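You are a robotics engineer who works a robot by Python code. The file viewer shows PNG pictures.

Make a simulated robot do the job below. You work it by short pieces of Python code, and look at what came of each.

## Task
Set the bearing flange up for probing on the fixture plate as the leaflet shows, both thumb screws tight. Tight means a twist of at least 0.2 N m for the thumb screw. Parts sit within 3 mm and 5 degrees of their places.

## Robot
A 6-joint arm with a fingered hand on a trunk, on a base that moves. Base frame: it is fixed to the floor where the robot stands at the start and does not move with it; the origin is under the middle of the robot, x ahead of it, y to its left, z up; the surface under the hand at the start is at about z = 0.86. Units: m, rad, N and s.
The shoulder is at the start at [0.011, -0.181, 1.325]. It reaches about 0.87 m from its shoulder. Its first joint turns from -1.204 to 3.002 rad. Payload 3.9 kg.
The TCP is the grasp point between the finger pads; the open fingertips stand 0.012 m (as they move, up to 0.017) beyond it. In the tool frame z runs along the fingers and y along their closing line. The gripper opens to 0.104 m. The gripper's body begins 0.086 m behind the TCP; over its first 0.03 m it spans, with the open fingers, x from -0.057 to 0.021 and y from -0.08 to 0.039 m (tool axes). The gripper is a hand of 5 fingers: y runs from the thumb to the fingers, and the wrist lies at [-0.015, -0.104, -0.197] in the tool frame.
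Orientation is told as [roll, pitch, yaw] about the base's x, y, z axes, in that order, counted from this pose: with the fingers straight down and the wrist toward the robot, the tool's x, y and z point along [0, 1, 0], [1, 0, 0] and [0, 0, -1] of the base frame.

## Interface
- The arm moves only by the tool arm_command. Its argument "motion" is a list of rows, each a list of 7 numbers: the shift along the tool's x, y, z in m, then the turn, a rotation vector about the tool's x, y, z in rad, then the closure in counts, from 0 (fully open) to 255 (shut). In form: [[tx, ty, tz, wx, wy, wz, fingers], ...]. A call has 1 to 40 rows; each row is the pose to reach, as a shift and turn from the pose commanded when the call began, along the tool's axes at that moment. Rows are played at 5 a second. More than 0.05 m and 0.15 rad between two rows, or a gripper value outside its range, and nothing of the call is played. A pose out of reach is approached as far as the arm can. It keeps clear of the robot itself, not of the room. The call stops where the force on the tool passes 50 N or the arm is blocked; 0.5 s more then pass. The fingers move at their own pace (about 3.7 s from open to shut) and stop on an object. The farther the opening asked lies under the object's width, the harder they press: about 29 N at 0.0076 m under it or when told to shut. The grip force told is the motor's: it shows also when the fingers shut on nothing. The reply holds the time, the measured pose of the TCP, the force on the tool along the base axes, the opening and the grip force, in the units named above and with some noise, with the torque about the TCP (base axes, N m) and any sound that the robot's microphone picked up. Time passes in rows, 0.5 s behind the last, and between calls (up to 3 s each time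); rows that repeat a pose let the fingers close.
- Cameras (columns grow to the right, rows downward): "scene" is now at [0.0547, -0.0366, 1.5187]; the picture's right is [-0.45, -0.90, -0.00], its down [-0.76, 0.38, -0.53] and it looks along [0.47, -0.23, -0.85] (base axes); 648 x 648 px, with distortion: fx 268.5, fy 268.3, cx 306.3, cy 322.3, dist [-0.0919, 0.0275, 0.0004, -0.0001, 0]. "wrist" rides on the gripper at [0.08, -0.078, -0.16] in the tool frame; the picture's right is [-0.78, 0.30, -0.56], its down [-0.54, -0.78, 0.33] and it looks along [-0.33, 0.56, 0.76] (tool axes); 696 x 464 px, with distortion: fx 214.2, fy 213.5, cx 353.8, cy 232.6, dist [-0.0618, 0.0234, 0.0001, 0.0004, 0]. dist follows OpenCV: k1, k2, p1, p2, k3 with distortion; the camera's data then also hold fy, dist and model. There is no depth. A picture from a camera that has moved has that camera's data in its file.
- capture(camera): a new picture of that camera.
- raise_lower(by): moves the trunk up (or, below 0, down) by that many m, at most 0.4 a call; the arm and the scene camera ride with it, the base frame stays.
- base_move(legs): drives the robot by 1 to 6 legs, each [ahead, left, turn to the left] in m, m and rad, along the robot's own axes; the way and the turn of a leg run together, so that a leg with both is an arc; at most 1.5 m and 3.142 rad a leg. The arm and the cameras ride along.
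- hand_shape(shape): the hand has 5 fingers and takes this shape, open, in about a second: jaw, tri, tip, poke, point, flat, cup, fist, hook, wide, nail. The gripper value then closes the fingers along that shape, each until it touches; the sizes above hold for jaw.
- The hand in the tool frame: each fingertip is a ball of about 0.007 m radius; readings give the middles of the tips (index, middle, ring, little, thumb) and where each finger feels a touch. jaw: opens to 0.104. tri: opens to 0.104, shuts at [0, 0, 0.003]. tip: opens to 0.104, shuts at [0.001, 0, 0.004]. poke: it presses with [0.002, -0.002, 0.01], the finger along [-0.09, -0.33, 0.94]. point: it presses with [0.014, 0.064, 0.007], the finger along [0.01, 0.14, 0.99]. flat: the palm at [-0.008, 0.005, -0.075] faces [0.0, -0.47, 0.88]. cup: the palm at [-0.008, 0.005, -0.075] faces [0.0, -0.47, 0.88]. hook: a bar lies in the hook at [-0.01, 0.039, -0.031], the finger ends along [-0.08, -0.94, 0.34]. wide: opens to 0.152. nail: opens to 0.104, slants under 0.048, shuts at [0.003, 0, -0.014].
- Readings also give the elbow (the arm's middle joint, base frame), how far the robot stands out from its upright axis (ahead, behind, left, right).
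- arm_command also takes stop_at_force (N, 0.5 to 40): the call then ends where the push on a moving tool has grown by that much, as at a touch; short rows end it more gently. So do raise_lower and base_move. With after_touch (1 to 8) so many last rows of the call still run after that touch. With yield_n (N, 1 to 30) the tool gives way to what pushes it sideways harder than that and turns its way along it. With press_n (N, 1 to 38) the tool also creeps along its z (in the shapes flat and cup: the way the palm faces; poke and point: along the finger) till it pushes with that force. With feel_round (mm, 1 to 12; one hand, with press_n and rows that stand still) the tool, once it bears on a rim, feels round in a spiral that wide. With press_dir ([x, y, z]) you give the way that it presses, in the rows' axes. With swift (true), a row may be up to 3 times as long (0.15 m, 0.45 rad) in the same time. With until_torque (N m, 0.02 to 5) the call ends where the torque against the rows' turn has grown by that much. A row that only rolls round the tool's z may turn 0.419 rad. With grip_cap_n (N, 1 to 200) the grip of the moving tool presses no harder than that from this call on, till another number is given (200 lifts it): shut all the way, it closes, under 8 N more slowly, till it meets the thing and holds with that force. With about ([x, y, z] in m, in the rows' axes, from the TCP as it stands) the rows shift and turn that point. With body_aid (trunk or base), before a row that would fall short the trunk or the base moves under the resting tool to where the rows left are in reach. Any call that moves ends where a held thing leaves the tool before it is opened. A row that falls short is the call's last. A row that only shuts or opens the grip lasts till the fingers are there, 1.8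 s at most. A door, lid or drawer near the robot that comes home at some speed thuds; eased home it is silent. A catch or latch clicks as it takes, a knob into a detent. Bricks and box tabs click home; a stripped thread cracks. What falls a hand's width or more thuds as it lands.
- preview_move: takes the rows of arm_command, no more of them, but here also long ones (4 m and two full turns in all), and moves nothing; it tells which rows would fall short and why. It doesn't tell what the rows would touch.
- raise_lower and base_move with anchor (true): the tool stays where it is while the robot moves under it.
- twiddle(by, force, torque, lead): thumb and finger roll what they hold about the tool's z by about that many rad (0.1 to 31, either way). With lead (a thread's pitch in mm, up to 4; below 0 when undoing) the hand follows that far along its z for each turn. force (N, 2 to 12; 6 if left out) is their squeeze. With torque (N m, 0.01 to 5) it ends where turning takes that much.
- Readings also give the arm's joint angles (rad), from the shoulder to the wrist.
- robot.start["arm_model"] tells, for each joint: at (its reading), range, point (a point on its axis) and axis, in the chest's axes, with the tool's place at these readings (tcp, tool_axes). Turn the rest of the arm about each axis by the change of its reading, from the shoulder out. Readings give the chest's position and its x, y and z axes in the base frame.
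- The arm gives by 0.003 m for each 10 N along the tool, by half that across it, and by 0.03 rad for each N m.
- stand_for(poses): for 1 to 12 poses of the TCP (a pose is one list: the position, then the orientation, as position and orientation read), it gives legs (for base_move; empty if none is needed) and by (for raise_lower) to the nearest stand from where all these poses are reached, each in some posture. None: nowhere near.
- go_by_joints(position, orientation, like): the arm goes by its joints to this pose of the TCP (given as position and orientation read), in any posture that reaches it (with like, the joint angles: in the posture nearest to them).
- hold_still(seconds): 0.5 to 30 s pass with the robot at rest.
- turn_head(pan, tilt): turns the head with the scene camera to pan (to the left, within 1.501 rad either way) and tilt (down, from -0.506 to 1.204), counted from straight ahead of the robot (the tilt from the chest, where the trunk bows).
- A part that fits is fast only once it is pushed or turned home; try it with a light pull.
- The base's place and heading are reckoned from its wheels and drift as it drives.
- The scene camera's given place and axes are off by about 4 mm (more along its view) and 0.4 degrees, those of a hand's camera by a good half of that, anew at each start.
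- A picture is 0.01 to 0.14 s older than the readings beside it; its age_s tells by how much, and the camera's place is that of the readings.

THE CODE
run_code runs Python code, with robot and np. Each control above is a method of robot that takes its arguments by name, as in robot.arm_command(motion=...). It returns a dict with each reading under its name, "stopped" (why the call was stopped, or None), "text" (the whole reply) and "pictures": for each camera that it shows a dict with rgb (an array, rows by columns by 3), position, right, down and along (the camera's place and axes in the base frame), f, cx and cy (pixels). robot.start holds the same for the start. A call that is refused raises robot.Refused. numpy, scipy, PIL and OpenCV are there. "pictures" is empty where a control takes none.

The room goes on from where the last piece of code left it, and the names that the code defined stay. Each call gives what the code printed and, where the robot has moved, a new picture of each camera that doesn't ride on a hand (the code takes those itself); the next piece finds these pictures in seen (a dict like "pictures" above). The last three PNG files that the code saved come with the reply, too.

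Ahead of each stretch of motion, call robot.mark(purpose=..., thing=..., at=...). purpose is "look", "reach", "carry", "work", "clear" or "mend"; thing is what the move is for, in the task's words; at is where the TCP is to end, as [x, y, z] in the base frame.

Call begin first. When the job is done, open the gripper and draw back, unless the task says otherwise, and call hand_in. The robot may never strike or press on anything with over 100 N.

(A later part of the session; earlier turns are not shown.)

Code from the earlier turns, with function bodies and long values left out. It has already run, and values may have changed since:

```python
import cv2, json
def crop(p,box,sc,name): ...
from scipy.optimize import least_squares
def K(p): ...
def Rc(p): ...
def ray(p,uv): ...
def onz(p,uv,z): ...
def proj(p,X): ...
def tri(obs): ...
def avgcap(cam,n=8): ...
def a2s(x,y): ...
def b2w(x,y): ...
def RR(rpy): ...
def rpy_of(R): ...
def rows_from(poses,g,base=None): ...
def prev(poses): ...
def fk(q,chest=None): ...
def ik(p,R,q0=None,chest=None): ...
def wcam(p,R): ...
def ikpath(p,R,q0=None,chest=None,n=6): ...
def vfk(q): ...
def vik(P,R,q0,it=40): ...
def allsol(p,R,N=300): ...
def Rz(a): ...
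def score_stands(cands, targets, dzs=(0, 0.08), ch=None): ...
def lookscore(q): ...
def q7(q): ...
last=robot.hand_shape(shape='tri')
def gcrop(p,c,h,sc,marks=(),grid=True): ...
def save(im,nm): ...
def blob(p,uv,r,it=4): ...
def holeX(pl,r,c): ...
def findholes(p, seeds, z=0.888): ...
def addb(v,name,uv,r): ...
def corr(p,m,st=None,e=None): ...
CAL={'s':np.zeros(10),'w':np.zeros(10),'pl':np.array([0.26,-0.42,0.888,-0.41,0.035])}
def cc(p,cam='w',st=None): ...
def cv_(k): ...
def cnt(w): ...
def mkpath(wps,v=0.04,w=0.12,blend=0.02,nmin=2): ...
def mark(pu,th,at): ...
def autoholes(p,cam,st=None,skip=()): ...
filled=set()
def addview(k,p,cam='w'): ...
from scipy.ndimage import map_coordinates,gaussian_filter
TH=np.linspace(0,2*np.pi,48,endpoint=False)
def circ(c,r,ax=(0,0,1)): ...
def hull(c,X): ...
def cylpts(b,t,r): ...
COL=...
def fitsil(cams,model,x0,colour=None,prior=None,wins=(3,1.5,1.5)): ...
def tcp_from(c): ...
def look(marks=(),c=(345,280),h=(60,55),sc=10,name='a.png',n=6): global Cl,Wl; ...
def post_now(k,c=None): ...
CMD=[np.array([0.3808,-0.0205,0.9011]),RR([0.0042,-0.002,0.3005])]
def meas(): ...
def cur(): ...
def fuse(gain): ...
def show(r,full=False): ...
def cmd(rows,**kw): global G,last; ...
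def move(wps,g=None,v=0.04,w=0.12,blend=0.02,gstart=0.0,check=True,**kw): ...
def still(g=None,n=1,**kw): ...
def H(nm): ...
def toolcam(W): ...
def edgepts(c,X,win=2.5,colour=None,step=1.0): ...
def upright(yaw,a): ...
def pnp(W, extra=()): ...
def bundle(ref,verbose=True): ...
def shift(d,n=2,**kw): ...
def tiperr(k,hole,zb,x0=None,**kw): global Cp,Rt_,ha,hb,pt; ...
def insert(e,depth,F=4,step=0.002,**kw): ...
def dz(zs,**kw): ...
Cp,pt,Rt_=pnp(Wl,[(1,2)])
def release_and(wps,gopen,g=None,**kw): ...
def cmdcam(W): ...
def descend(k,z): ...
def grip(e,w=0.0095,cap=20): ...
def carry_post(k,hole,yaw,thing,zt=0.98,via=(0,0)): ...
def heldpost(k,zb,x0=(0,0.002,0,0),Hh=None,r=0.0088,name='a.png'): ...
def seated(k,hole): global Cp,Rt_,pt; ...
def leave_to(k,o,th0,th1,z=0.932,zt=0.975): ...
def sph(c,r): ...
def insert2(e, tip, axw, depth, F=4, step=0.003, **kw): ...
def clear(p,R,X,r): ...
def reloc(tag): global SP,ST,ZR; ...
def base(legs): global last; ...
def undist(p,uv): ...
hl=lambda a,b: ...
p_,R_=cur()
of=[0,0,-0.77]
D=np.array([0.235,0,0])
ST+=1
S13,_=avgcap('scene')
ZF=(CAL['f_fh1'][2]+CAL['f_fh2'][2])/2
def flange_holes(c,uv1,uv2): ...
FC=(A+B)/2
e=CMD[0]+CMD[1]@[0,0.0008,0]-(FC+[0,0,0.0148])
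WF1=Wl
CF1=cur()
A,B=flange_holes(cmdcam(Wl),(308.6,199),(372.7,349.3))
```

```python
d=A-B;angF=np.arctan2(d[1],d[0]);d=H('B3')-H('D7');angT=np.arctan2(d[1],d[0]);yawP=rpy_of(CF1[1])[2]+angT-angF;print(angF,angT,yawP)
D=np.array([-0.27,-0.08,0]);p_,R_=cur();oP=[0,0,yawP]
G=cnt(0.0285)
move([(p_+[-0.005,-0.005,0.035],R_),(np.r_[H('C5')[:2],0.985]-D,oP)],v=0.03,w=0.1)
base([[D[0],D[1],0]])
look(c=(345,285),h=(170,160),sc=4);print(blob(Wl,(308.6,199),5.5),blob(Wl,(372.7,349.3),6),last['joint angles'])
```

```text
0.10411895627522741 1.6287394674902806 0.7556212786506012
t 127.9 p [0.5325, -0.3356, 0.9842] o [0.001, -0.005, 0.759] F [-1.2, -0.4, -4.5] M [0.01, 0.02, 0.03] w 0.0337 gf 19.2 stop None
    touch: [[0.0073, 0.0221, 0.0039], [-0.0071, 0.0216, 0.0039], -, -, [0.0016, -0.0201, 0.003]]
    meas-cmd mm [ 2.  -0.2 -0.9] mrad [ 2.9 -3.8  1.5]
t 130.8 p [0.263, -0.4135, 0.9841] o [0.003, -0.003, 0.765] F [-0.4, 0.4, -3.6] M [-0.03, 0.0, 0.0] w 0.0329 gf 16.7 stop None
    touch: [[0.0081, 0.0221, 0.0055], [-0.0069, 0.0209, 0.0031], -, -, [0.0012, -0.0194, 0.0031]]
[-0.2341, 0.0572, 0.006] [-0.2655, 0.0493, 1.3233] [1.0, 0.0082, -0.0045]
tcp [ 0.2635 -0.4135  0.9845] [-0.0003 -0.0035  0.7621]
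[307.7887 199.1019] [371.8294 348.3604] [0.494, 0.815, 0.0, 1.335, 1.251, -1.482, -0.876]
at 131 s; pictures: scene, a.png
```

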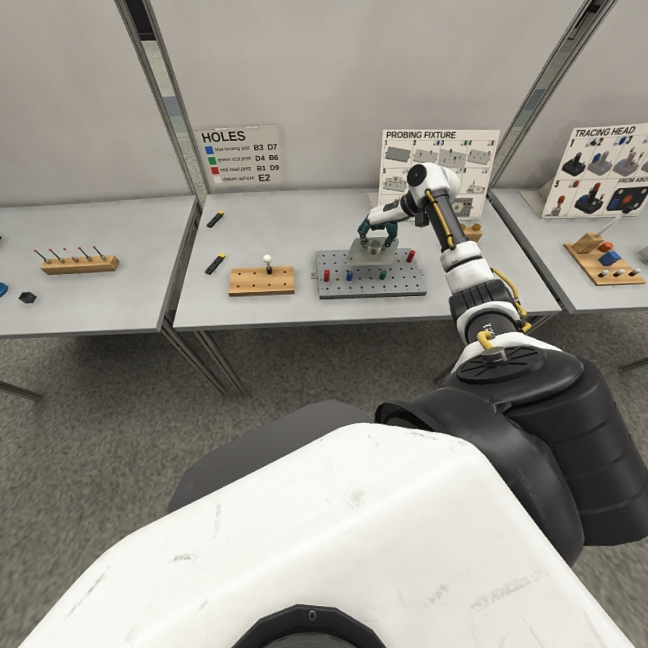

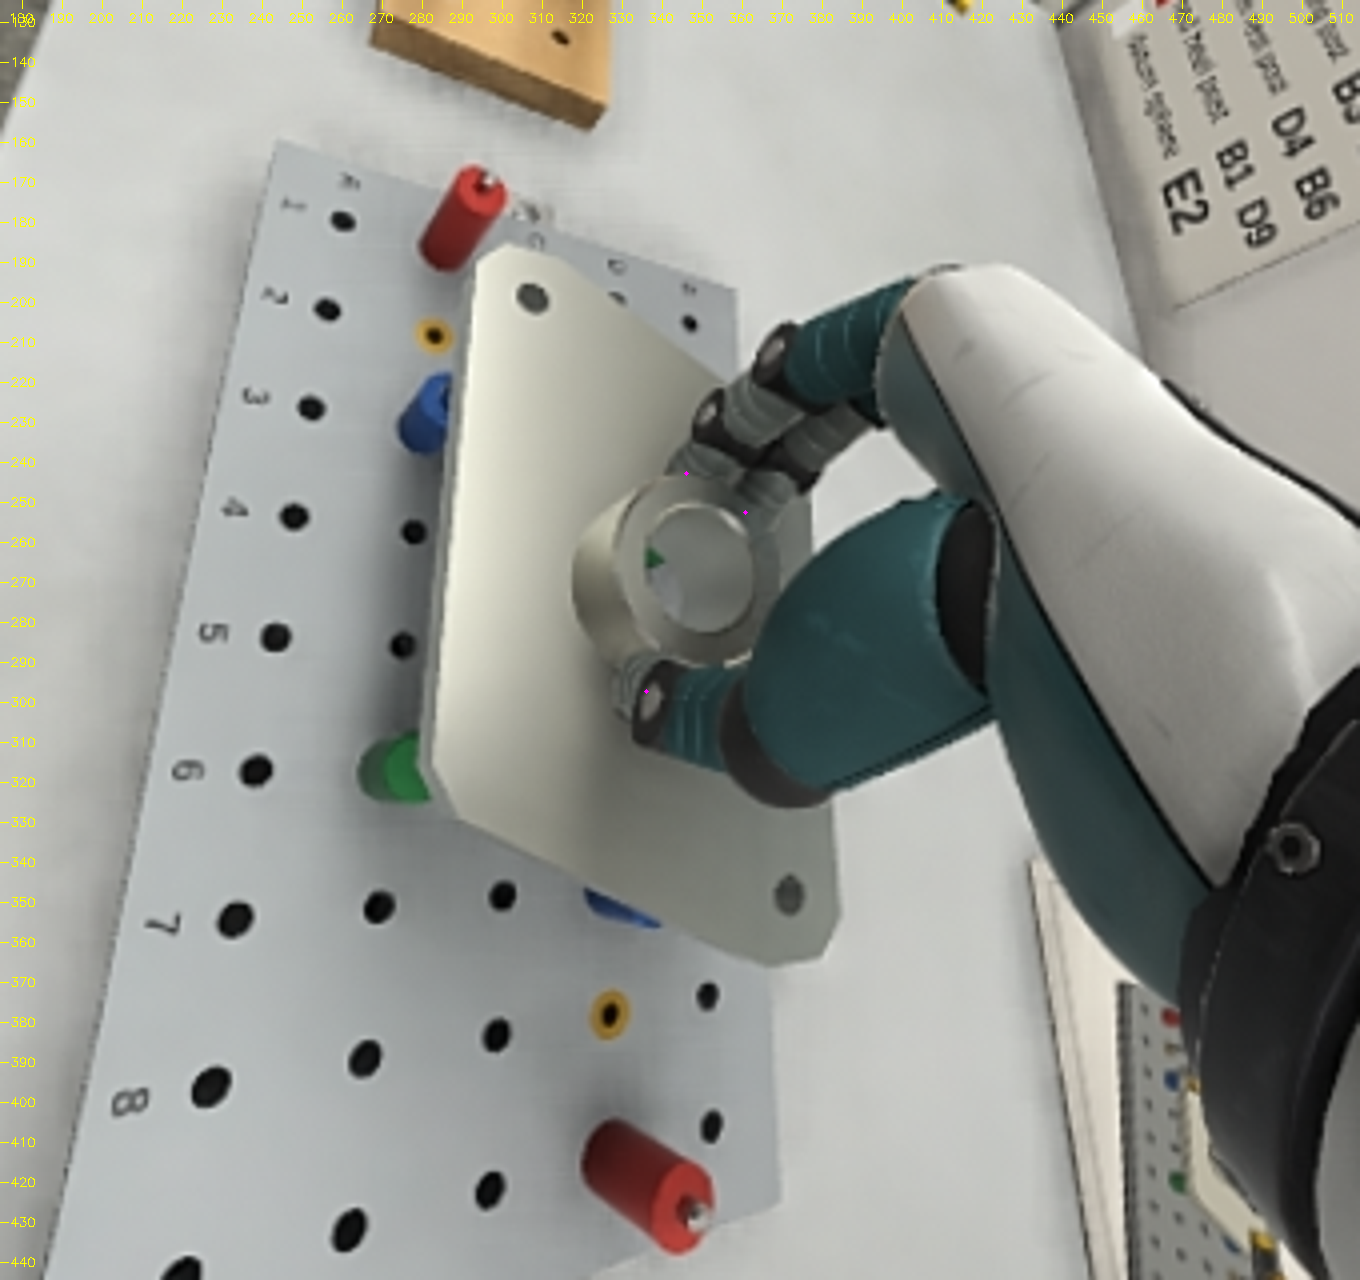

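```python
Wn,Sn=reloc('14');cw=cv_('W14');cs=cv_('S14')
def blob2(p,uv,r,ch=None):
    # half-level centroid of a hole whose inside is lit unevenly
    g=p['rgbf'].mean(2);uv=np.array(uv,float)
    for k in range(4):
        P=[]
        for a in TH:
            t=np.arange(0,r+1.5,0.1);Q=uv+np.outer(t,[np.cos(a),np.sin(a)]);y=map_coordinates(g,[Q[:,1],Q[:,0]],order=3,prefilter=False)
            dy=gaussian_filter(y,2,order=1);P.append(Q[dy.argmax()])
        P=np.array(P,np.float32);el=cv2.fitEllipse(P);uv=np.array(el[0])
    return uv,np.array(el[1])
a,sa=blob2(Wn,(307.8,199),5);b,sb=blob2(Wn,(371.8,348.4),6);print(a,sa,b,sb)
print('at grasp',blob2(WF1,(308.7,198.2),5),blob2(WF1,(372.9,347.8),6))
zf=tcp_from(Wn)[0][2]-0.0155
A=onz(cw,a,zf);B=onz(cw,b,zf);print(A,B,np.linalg.norm(A-B),sa.max()*np.linalg.norm(A-cw['position'])/214)
save(gcrop(Sn,(372,258),(48,36),13,[proj(cs,[A,B])]),'a.png')
c11=cv_('W11')
for nm,vs in (('D7',['W11','W10','W8']),('B3',['W8','W7','W10','W9'])):
    for v in vs:
        md=lambda x:cylpts(H(nm)+[x[0],x[1],0],H(nm)+[x[0],x[1],0.028],0.0088)
        try: x,E,e_=fitsil([cv_(v)],md,np.zeros(2),COL['b']);print(nm,v,x*1000,len(E[0]),e_)
        except Exception as ex: print(nm,v,'fail')
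uv=proj(c11,H('D7')+[0,0,0.028])
save(gcrop(c11,uv,(24,20),20,[proj(c11,cylpts(H('D7')+[0,0,0.028],H('D7')+[0,0,0.036],0.0035)[::3])]),'b.png')
```

```text
W14 22 holes
S14 30 holes
w [ 0.0012  0.0015 -0.0006  0.0012 -0.001  -0.0012 -0.0011 -0.7594 -0.6099 -0.0001] +- [0.0004 0.0004 0.0013 0.0013 0.0017 0.0011 0.0019 0.3469 0.25   0.0004]
pl [ 0.2603 -0.4153  0.8796 -0.4051  0.035 ] +- [0.001  0.0008 0.0011 0.0019 0.    ]
W14 22 rms 0.18 [-0.001  -0.0001 -0.0007 -0.0002  0.0012 -0.0025]
S14 30 rms 0.1 [ 0.0001 -0.0003  0.      0.0002 -0.0007 -0.0012]
tool [[0.38, 0.01], [-1.32, 0.05], [-1.36, -0.04], [-0.01, 0.0]]
dt 0.625413179397583 plate change [ 0.0001  0.0001  0.0001  0.0006 -0.    ]
[307.6997 199.0977] [6.6505 8.5878] [371.8797 348.4512] [7.1866 9.9042]
at grasp (array([308.825 , 198.2447]), array([6.3998, 8.7221])) (array([372.9061, 347.8183]), array([6.6147, 9.5558]))
[ 0.2571 -0.3345  0.969 ] [ 0.2666 -0.4896  0.969 ] 0.1553319833359038 0.008787600590182378
D7 W11 [-0.2763  0.1968] 84 0.14145818312410727
D7 W10 [ -2.6935 -28.4777] 2 0.3716519571654184
D7 W8 fail
B3 W8 [-0.2875 -0.1622] 63 0.08440090980030845
B3 W7 [-0.3785 -0.1009] 84 0.08554207768829078
B3 W10 [-0.1416 -0.1056] 93 0.15404895470865654
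B3 W9 fail
at 131 s; pictures: a.png, b.png
```

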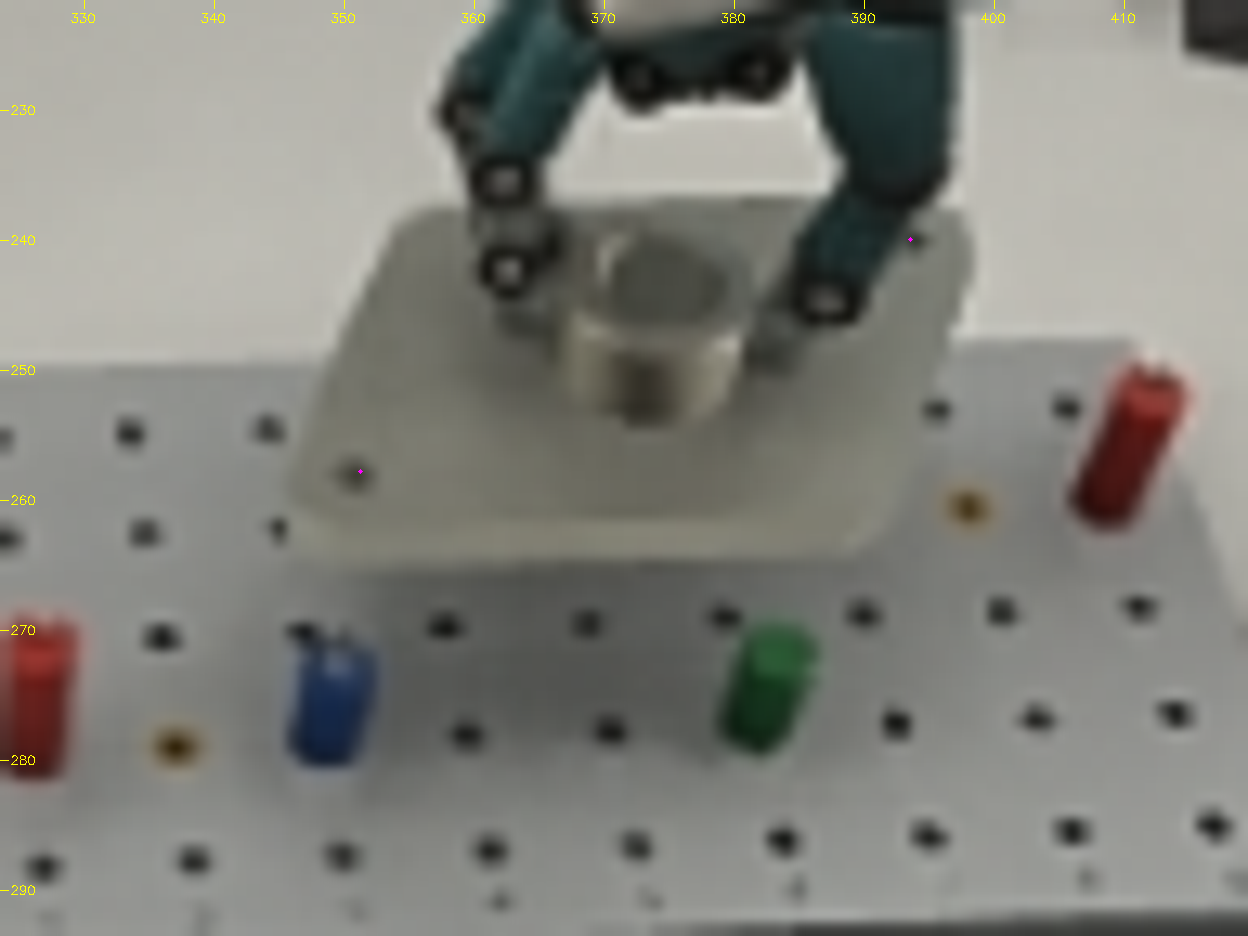

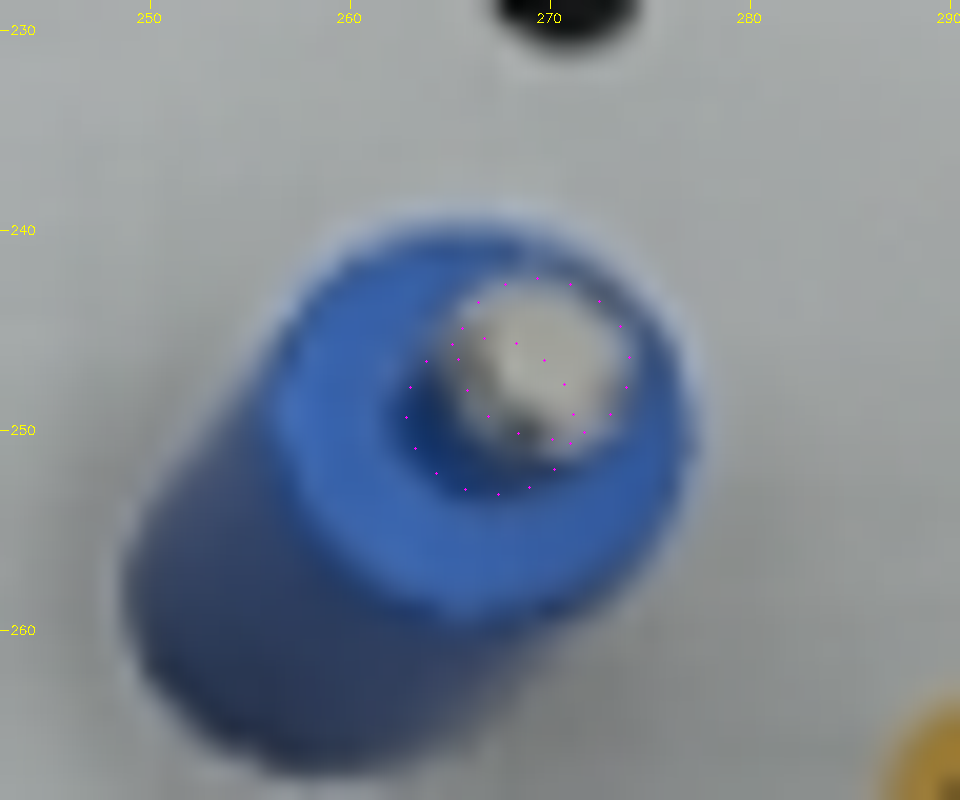

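```python
def scene_pnp(S,extra=()):
    h=autoholes(S,'s',skip=filled|set(extra));rc=np.array(list(h));X=holeX(CAL['pl'],rc[:,0],rc[:,1]);U=np.array(list(h.values()))
    f=lambda e:np.r_[((proj(corr(S,CAL['s'],None,e),X)-U)/0.12).ravel(),e[:3]/0.0015,e[3:]/0.002]
    r=least_squares(f,np.zeros(6),loss='soft_l1',x_scale=0.001);print('scene n',len(h),(np.sqrt(np.mean(r.fun[:-6]**2))*0.12).round(2));return corr(S,CAL['s'],None,r.x)
def minpos(p,uv,s=0.7):
    g=gaussian_filter(p['rgbf'].mean(2),s);yy,xx=np.mgrid[-1.5:1.5:0.02,-1.5:1.5:0.02];v=map_coordinates(g,[yy+uv[1],xx+uv[0]],order=3);i=v.argmin();return np.array([xx.ravel()[i]+uv[0],yy.ravel()[i]+uv[1]])
def flange_now(useB=False):
    global Cp,pt,Rt_,Sl,cs
    look(c=(345,285),h=(110,100),sc=6);Cp,pt,Rt_=pnp(Wl,[(3,0),(2,0)]);Sl,_=avgcap('scene');cs=scene_pnp(Sl)
    a,_=blob2(Wl,(307.8,199),5);b,_=blob2(Wl,(371.8,348.4),6)
    z0=pt[2]-0.0168;sa=minpos(Sl,proj(cs,onz(Cp,a,z0)));sb=minpos(Sl,proj(cs,onz(Cp,b,z0)))
    def f(z):
        A=onz(Cp,a,z[0]);B=onz(Cp,b,z[1])
        return np.r_[(np.linalg.norm(A-B)-0.15652)/0.00025,(z[0]-z[1])/0.001,(proj(cs,A)-sa)/0.2,useB*(proj(cs,B)-sb)/0.2]
    r=least_squares(f,[z0,z0],x_scale=0.001);A=onz(Cp,a,r.x[0]);B=onz(Cp,b,r.x[1])
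    print(a,b,'res',r.fun,'ztool',pt[2]-r.x,'\nA',(A-H('B3'))*1000,'B',(B-H('D7'))*1000);return A,B
A,B=flange_now()
def align(A,B,TA_,TB_,dzv):
    d=A-B;t=TA_-TB_;da=np.arctan2(d[0]*t[1]-d[1]*t[0],d[:2]@t[:2]);m=(A+B)/2;e=(TA_+TB_)/2-m;e[2]=dzv
    p_,R_=cur();print('turn',da,'shift',e);return p_+e+(Rz(da)-np.eye(3))@(pt-m),Rz(da)@R_
PO=np.array([-0.0002,0,0])
p1,R1=align(A,B,H('B3')+PO,H('D7')+PO,(H('B3')[2]+0.028+0.009+0.005+0.010)-(A[2]+B[2])/2)
move([(p1,R1)],v=0.015)
A,B=flange_now()
save(gcrop(Sl,(372,262),(48,36),13,[proj(cs,[A,B])]),'b.png')
```

```text
tcp [ 0.2635 -0.4135  0.9845] [-0.0003 -0.0035  0.7621]
pnp n 22 rms 0.06 e [-0.0013 -0.0002 -0.0008  0.0004  0.0001 -0.0025] tcp [ 0.2622 -0.4139  0.9837] [ 0.     -0.0037  0.7596] tcp-cmd mm [-1.1 -0.4 -0.6]
scene n 30 0.1
[307.7092 199.0967] [371.887 348.449] res [ 0.0083 -0.0161 -0.233  -0.4528  0.      0.    ] ztool [0.016 0.016] 
A [ 2.1141  3.1704 88.184 ] B [ 2.4392  3.161  88.2001]
turn -0.002069985048832034 shift [-0.0025 -0.0032 -0.0362]
t 132.5 p [0.2598, -0.4166, 0.9483] o [0.003, -0.003, 0.765] F [-0.7, 0.2, -4.5] M [0.01, 0.01, -0.03] w 0.0329 gf 17.0 stop None
    touch: [[0.0081, 0.022, 0.0052], [-0.0064, 0.0216, 0.0033], -, -, [0.0008, -0.0197, 0.0033]]
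    meas-cmd mm [-1.4  0.4  0.6] mrad [-0.3 -0.2  2.4]
tcp [ 0.259  -0.4159  0.9491] [-0.0011 -0.0035  0.7628]
pnp n 19 rms 0.08 e [ 0.0001 -0.0017 -0.0013  0.0011  0.0007 -0.0033] tcp [ 0.2589 -0.4177  0.9477] [ 0.0002 -0.0037  0.7596] tcp-cmd mm [-1.5 -1.2 -0.6]
scene n 25 0.1
[307.6185 199.1263] [372.0193 348.4587] res [ 0.2511 -0.4824  0.479  -0.3038  0.      0.    ] ztool [0.0162 0.0158] 
A [-1.0794 -0.5659 51.8882] B [-0.8255 -0.6396 52.3706]
at 133 s; pictures: scene, a.png, b.png
```

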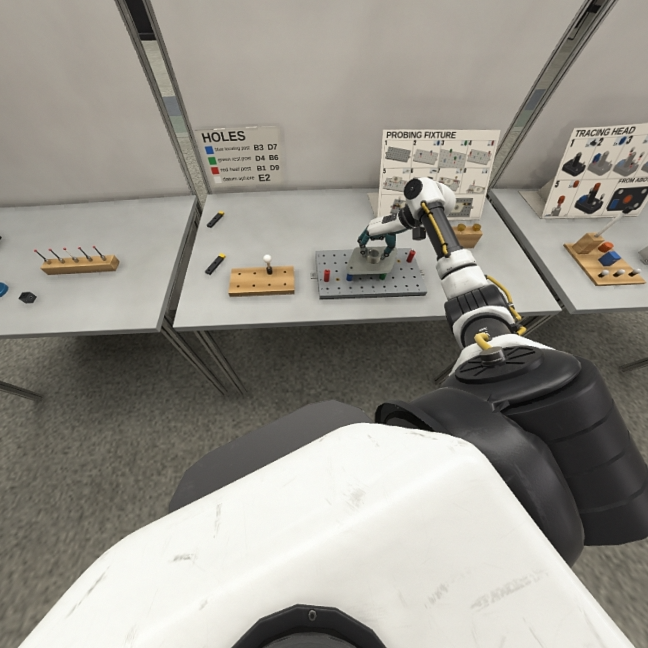

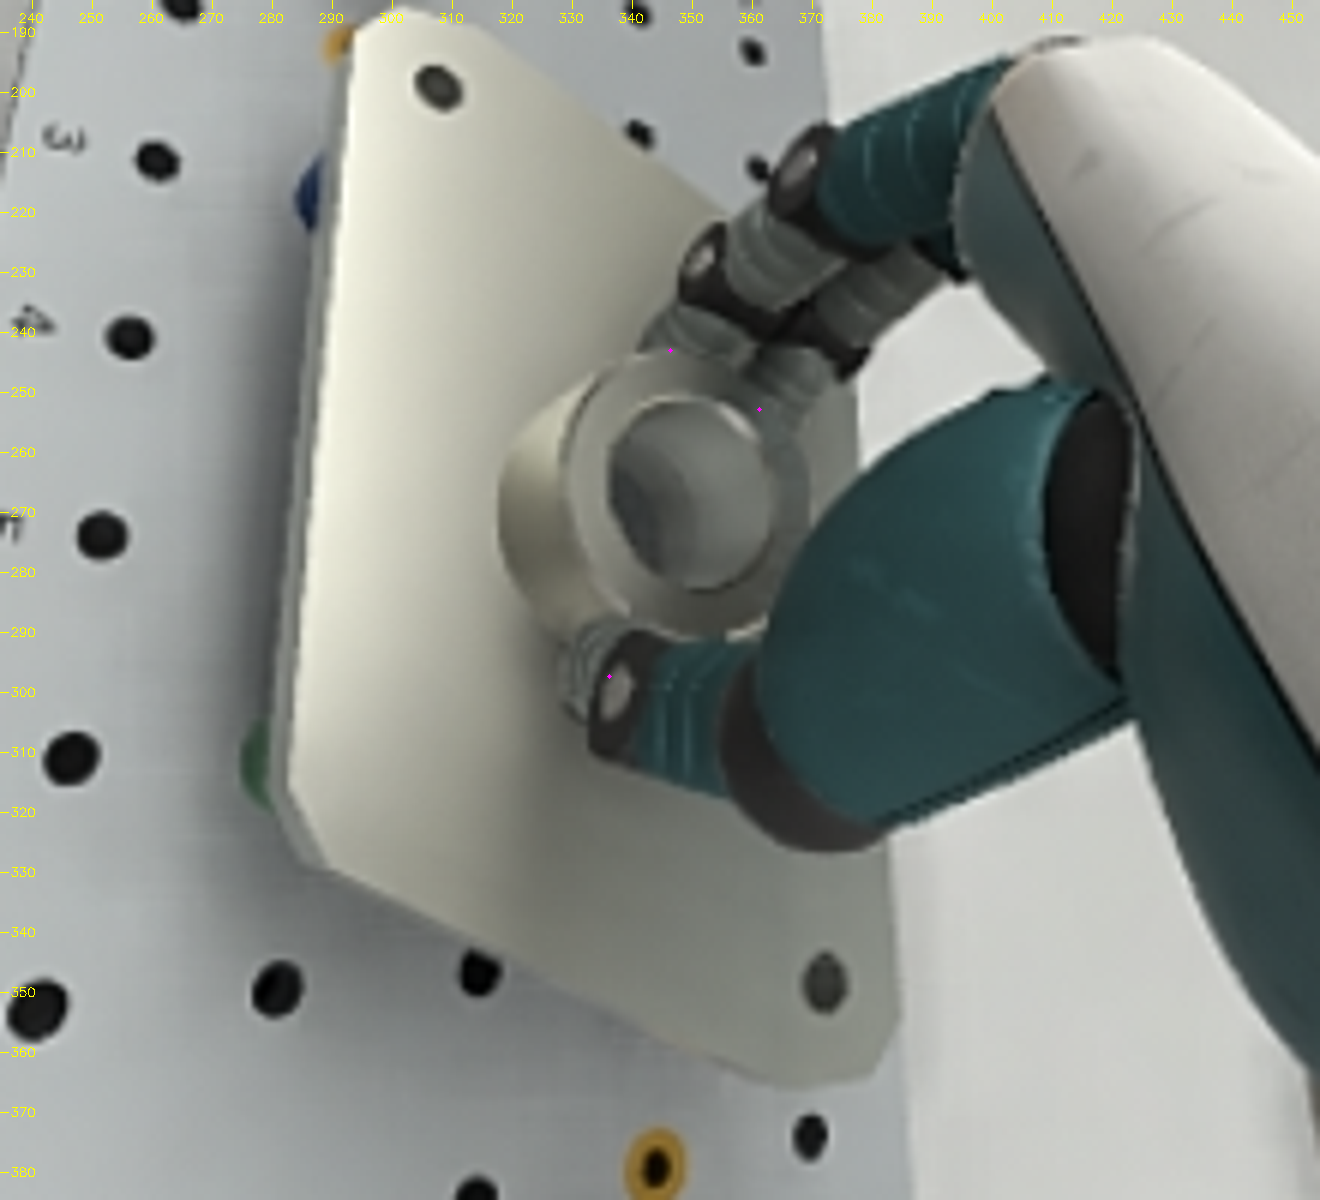

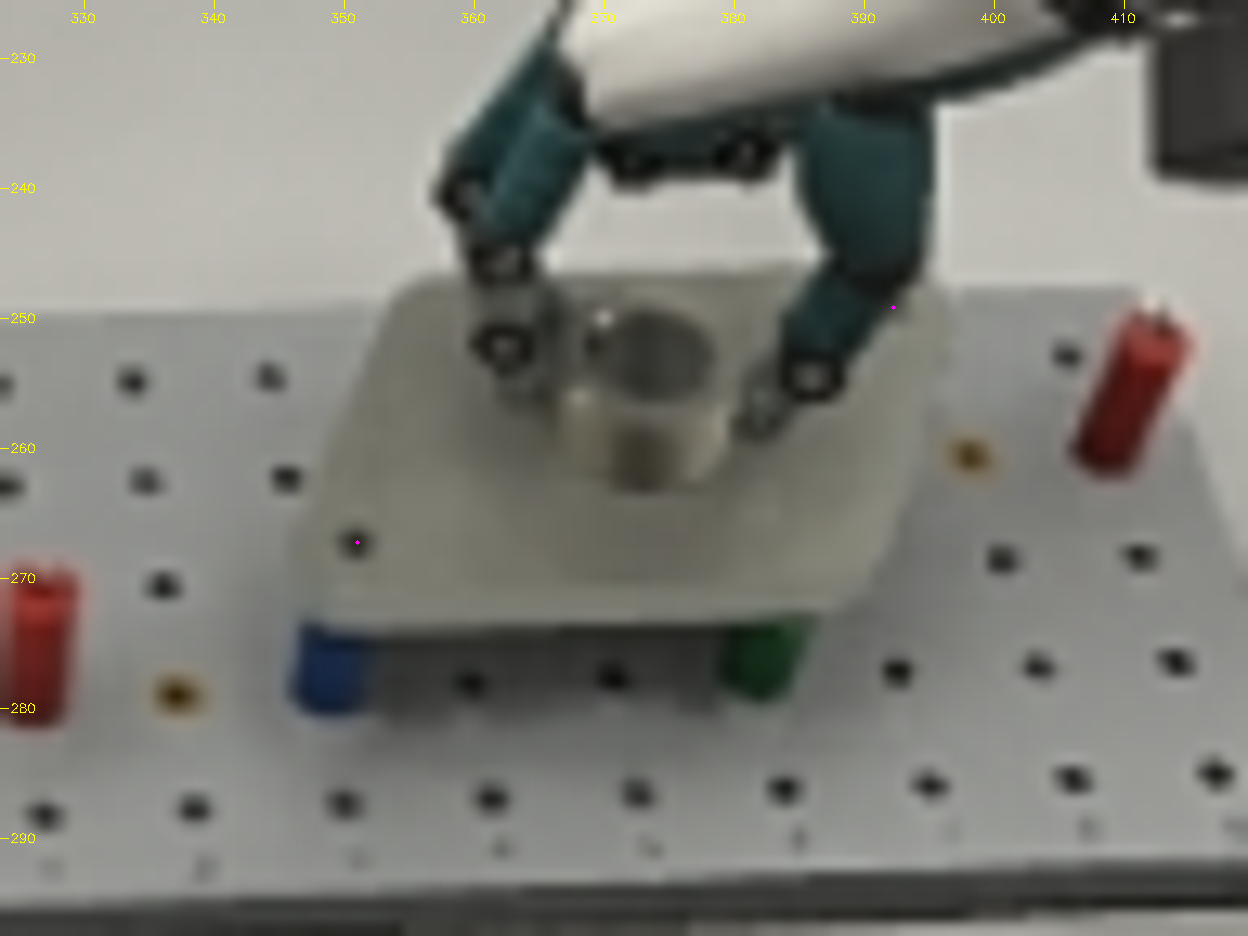

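```python
p1,R1=align(A,B,H('B3')+PO,H('D7')+PO,0)
cmd(rows_from([(p1-[0,0,z],R1) for z in np.linspace(0,0.0165,9)],G),stop_at_force=5)
A,B=flange_now()
save(gcrop(Sl,(372,262),(48,36),13,[proj(cs,[A,B])]),'b.png')
```

```text
turn -0.0015909853001159126 shift [0.0008 0.0006 0.    ]
t 135.0 p [0.2615, -0.4155, 0.936] o [0.003, -0.002, 0.765] F [0.5, -0.8, -2.9] M [-0.01, 0.02, -0.04] w 0.0331 gf 16.8 stop stopped in row 9: the force on the tool changed by as much as was asked; the commanded pose now lies on the row's line, as far along as the tool got
    touch: [[0.0094, 0.0219, 0.0051], [-0.0075, 0.0204, 0.0027], -, -, [0.0003, -0.0196, 0.0029]]
    stopped in row 9: the force on the tool changed by as much as was asked; the commanded pose now lies on the row's line, as far along as the tool got
    meas-cmd mm [-0.1  0.3  3.6] mrad [0.7 0.6 1.7]
tcp [ 0.2607 -0.4157  0.9348] [ 0.0013 -0.0046  0.7595]
pnp n 11 rms 0.12 e [-0.0012 -0.001   0.0012  0.0003  0.0003 -0.0002] tcp [ 0.2595 -0.4167  0.936 ] [ 0.0017 -0.0046  0.7593] tcp-cmd mm [-1.6 -1.   0.6]
scene n 24 0.12
[307.4372 198.4573] [371.2249 348.0849] res [-0.2713  0.5198 -0.8219 -0.2522  0.      0.    ] ztool [0.0156 0.0161] 
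A [-0.708   1.0261 40.8082] B [-0.7676  1.0648 40.2884]
at 135 s; pictures: scene, a.png, b.png
```

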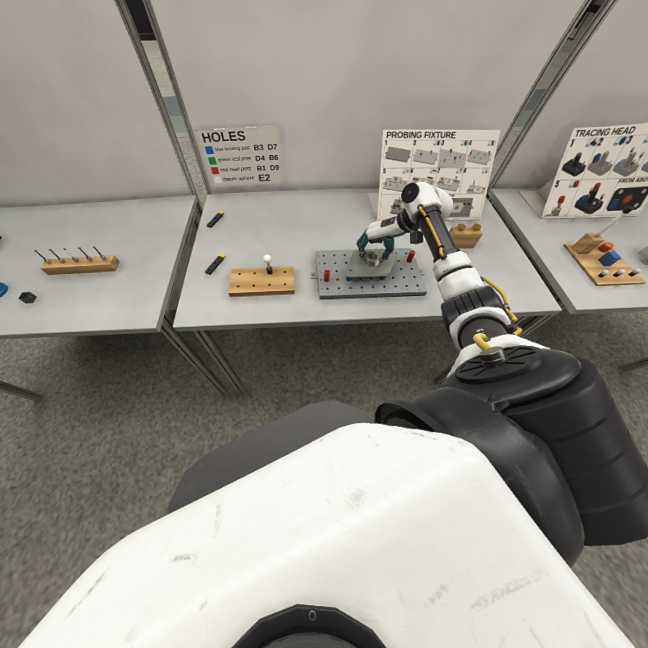

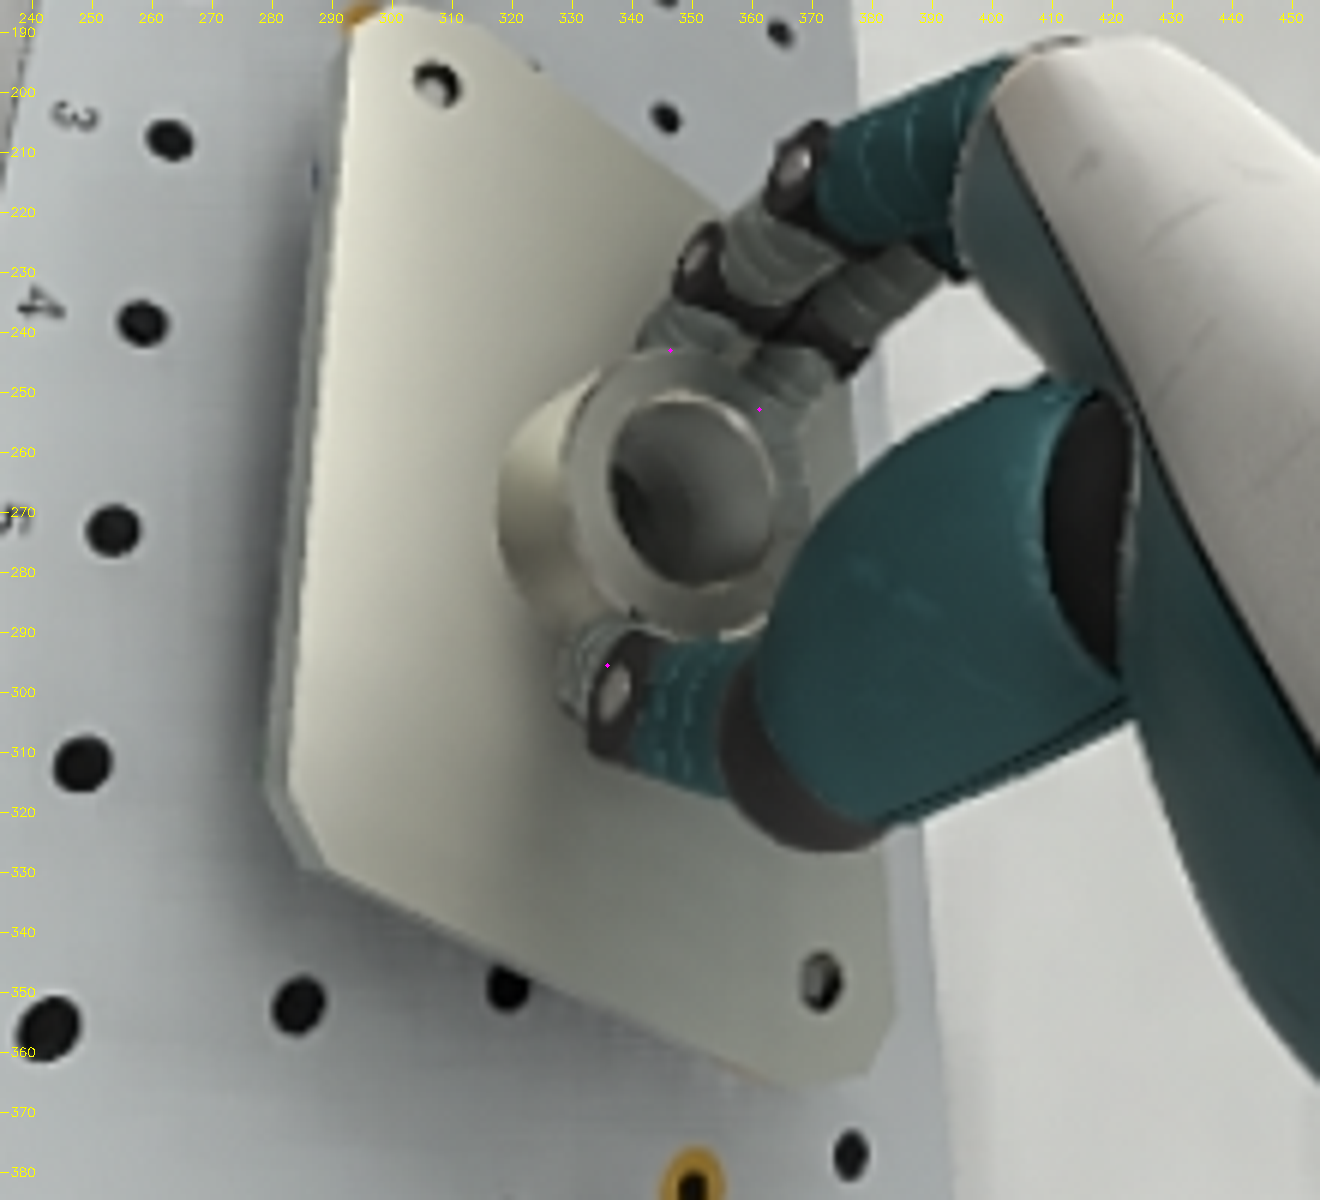

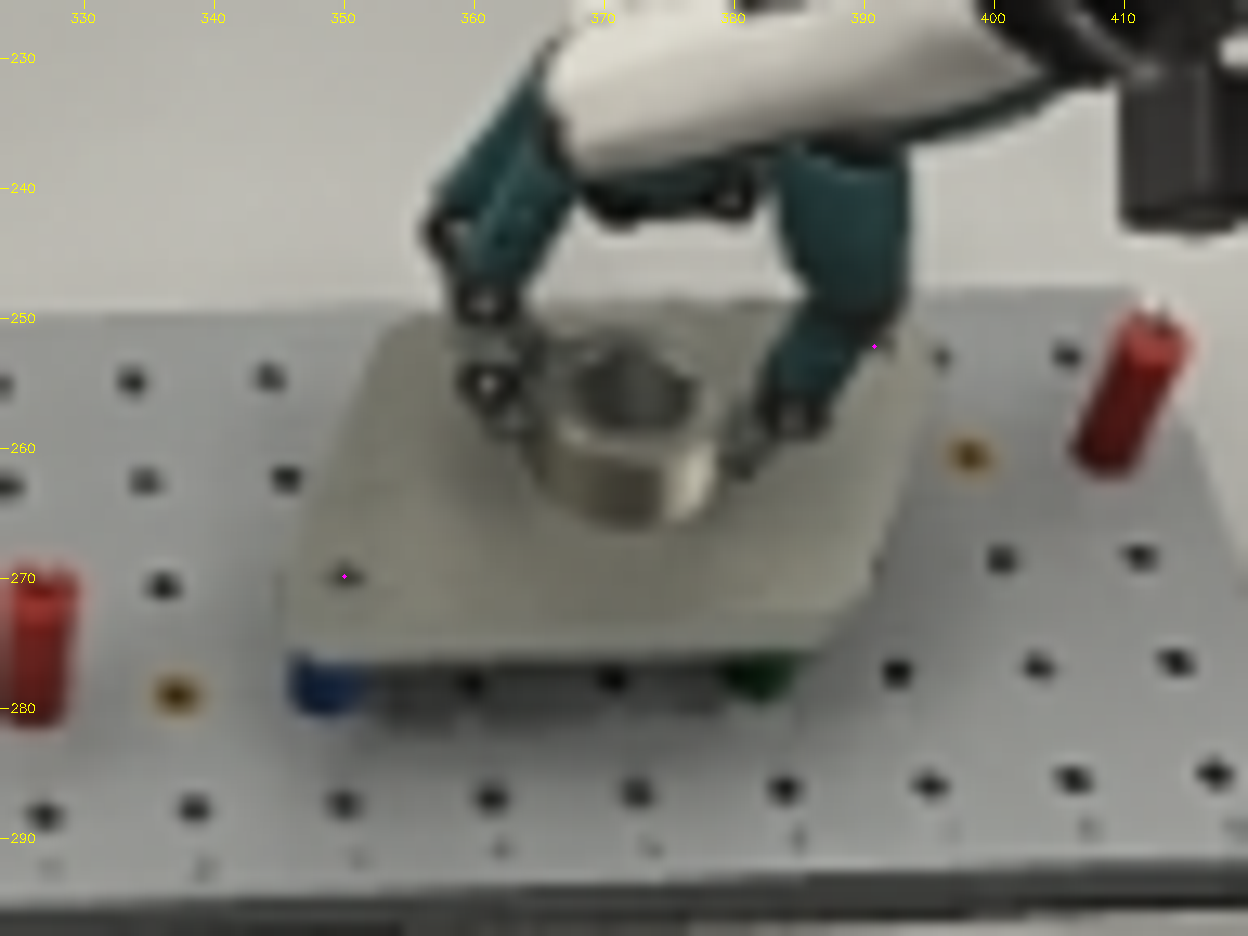

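```python
d=CMD[1].T@np.array([0.0003,-0.0006,-0.0042])
cmd([[*(d*k),0,0,0,G] for k in(0.4,0.75,1,1,1)])
A,B=flange_now()
```

```text
t 136.3 p [0.26, -0.4154, 0.9341] o [-0.001, -0.003, 0.766] F [0.1, -0.7, 3.7] M [-0.02, 0.02, 0.04] w 0.0335 gf 20.0 stop None
    mean force: [0.5, -0.31, 3.03]
    touch: [[0.0079, 0.0219, 0.0041], [-0.0065, 0.0203, 0.003], -, -, [0.0006, -0.0207, 0.0029]]
    meas-cmd mm [-1.5  0.6  2.9] mrad [-2.4 -2.7  2.6]
tcp [ 0.2599 -0.4158  0.9341] [-0.002  -0.0042  0.7637]
pnp n 16 rms 0.11 e [-0.0005 -0.0009  0.0006  0.     -0.0002 -0.0021] tcp [ 0.2594 -0.4169  0.9347] [-0.0021 -0.0044  0.7616] tcp-cmd mm [-1.7 -0.8  2.8]
scene n 24 0.11
[308.2276 198.244 ] [371.8033 348.2392] res [-0.3567  0.6953 -0.4514  0.9246  0.      0.    ] ztool [0.0148 0.0155] 
A [-0.6792  0.4195 40.366 ] B [-0.4224  0.499  39.6708]
at 136 s; pictures: scene, a.png
```

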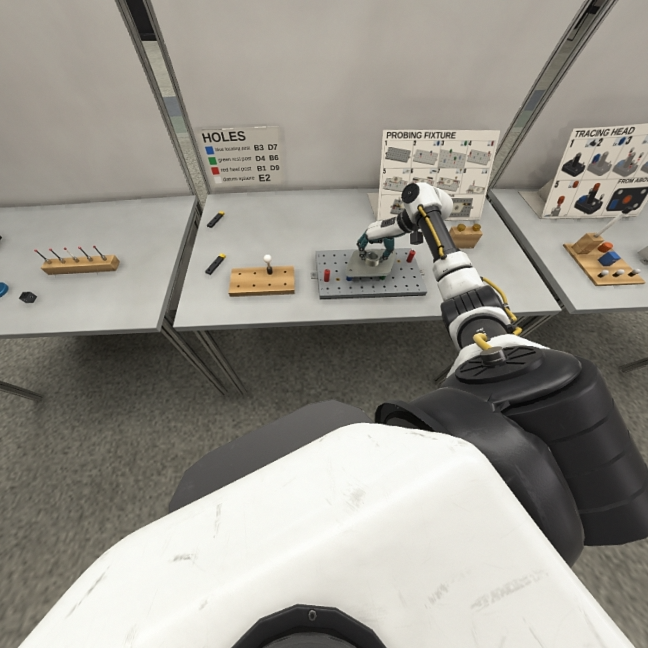

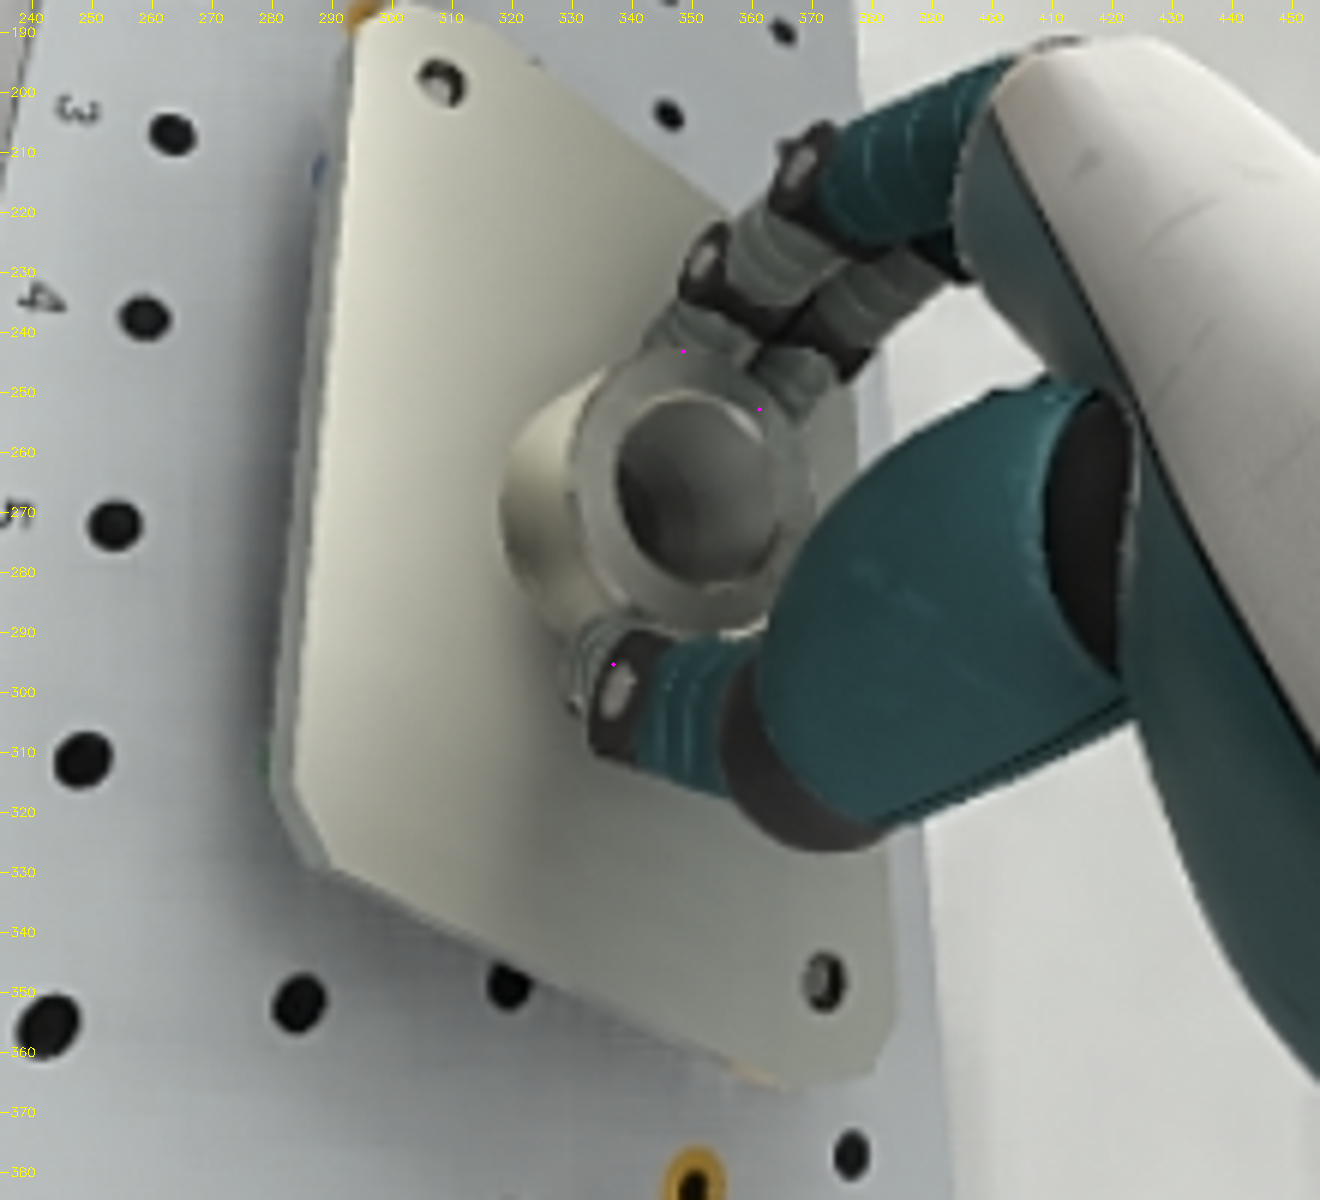

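```python
def boxpts(x,L0=-0.010,L1=0.080,Wd=0.018,z0=0.860,z1=0.870):
    d=np.array([np.cos(x[2]),np.sin(x[2]),0]);s=np.array([-d[1],d[0],0])
    return np.array([[x[0],x[1],z]+l*d+w*s for z in(z0,z1) for l in np.linspace(L0,L1,7) for w in(-Wd/2,Wd/2)])
h1=tri([(cv_('W1'),(102.7,277.2)),(cv_('W2'),b2w(566,394)),(cv_('W3'),b2w(676,383))]);h2=tri([(cv_('W1'),(146.8,277.3)),(cv_('W2'),b2w(603,402)),(cv_('W3'),b2w(714,396)),(cv_('W0'),b2w(68,235))]);print(h1,h2)
g1=tri([(cv_('W1'),b2w(566,400)),(cv_('W0'),b2w(399,165))]);g2=tri([(cv_('W1'),b2w(602,407)),(cv_('W0'),b2w(442,176))]);print(g1,g2)
CL={}
ims=[]
for nm,a,b in(('near',h1[0],h2[0]),('far',g1[0],g2[0])):
    x0=[a[0],a[1],np.arctan2(*(b-a)[1::-1]),0.08,0.018,0.860,0.870]
    cams=[cv_(k) for k in('W0','W1','W2','W3','S0','S13')]
    md=lambda x:boxpts(x,-0.01,*x[3:])
    x,E,e_=fitsil(cams,md,x0,wins=(3,2,1.5));print(nm,x,np.degrees(x[2]),[len(q) for q in E],e_);CL[nm]=x
    for c in (cams[0],cams[1],cams[3]): ims.append(gcrop(c,proj(c,md(x).mean(0)),(60,24) if nm=='near' else (30,12),6 if nm=='near' else 12,[proj(c,md(x))]))
save(np.hstack([np.vstack(ims[:3]),np.vstack(ims[3:])]),'a.png')
```

```text
(array([0.4998, 0.0456, 0.8687]), [array([0.2, 0.3]), array([0.4, 0.5]), array([-0.4, -0.9])]) (array([0.5216, 0.0189, 0.8684]), [array([-0.6,  0. ]), array([-0. ,  0.2]), array([ 0.2, -0.3]), array([1.2, 0.5])])
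(array([ 0.7316, -0.0181,  0.8692]), [array([ 0., -0.]), array([-0.,  0.])]) (array([ 0.7526, -0.0446,  0.8705]), [array([ 0.3, -0.1]), array([-0.3,  0.1])])
near [ 0.4992  0.0472 -0.8897  0.0807  0.02    0.8588  0.8667] -50.977960132275776 [223, 247, 117, 112, 75, 71] 0.16105666295175072
far [ 0.7314 -0.0175 -0.8581  0.08    0.0199  0.8595  0.8682] -49.16772511126444 [131, 117, 70, 71, 60, 52] 0.1270751151580498
at 136 s; pictures: a.png
```

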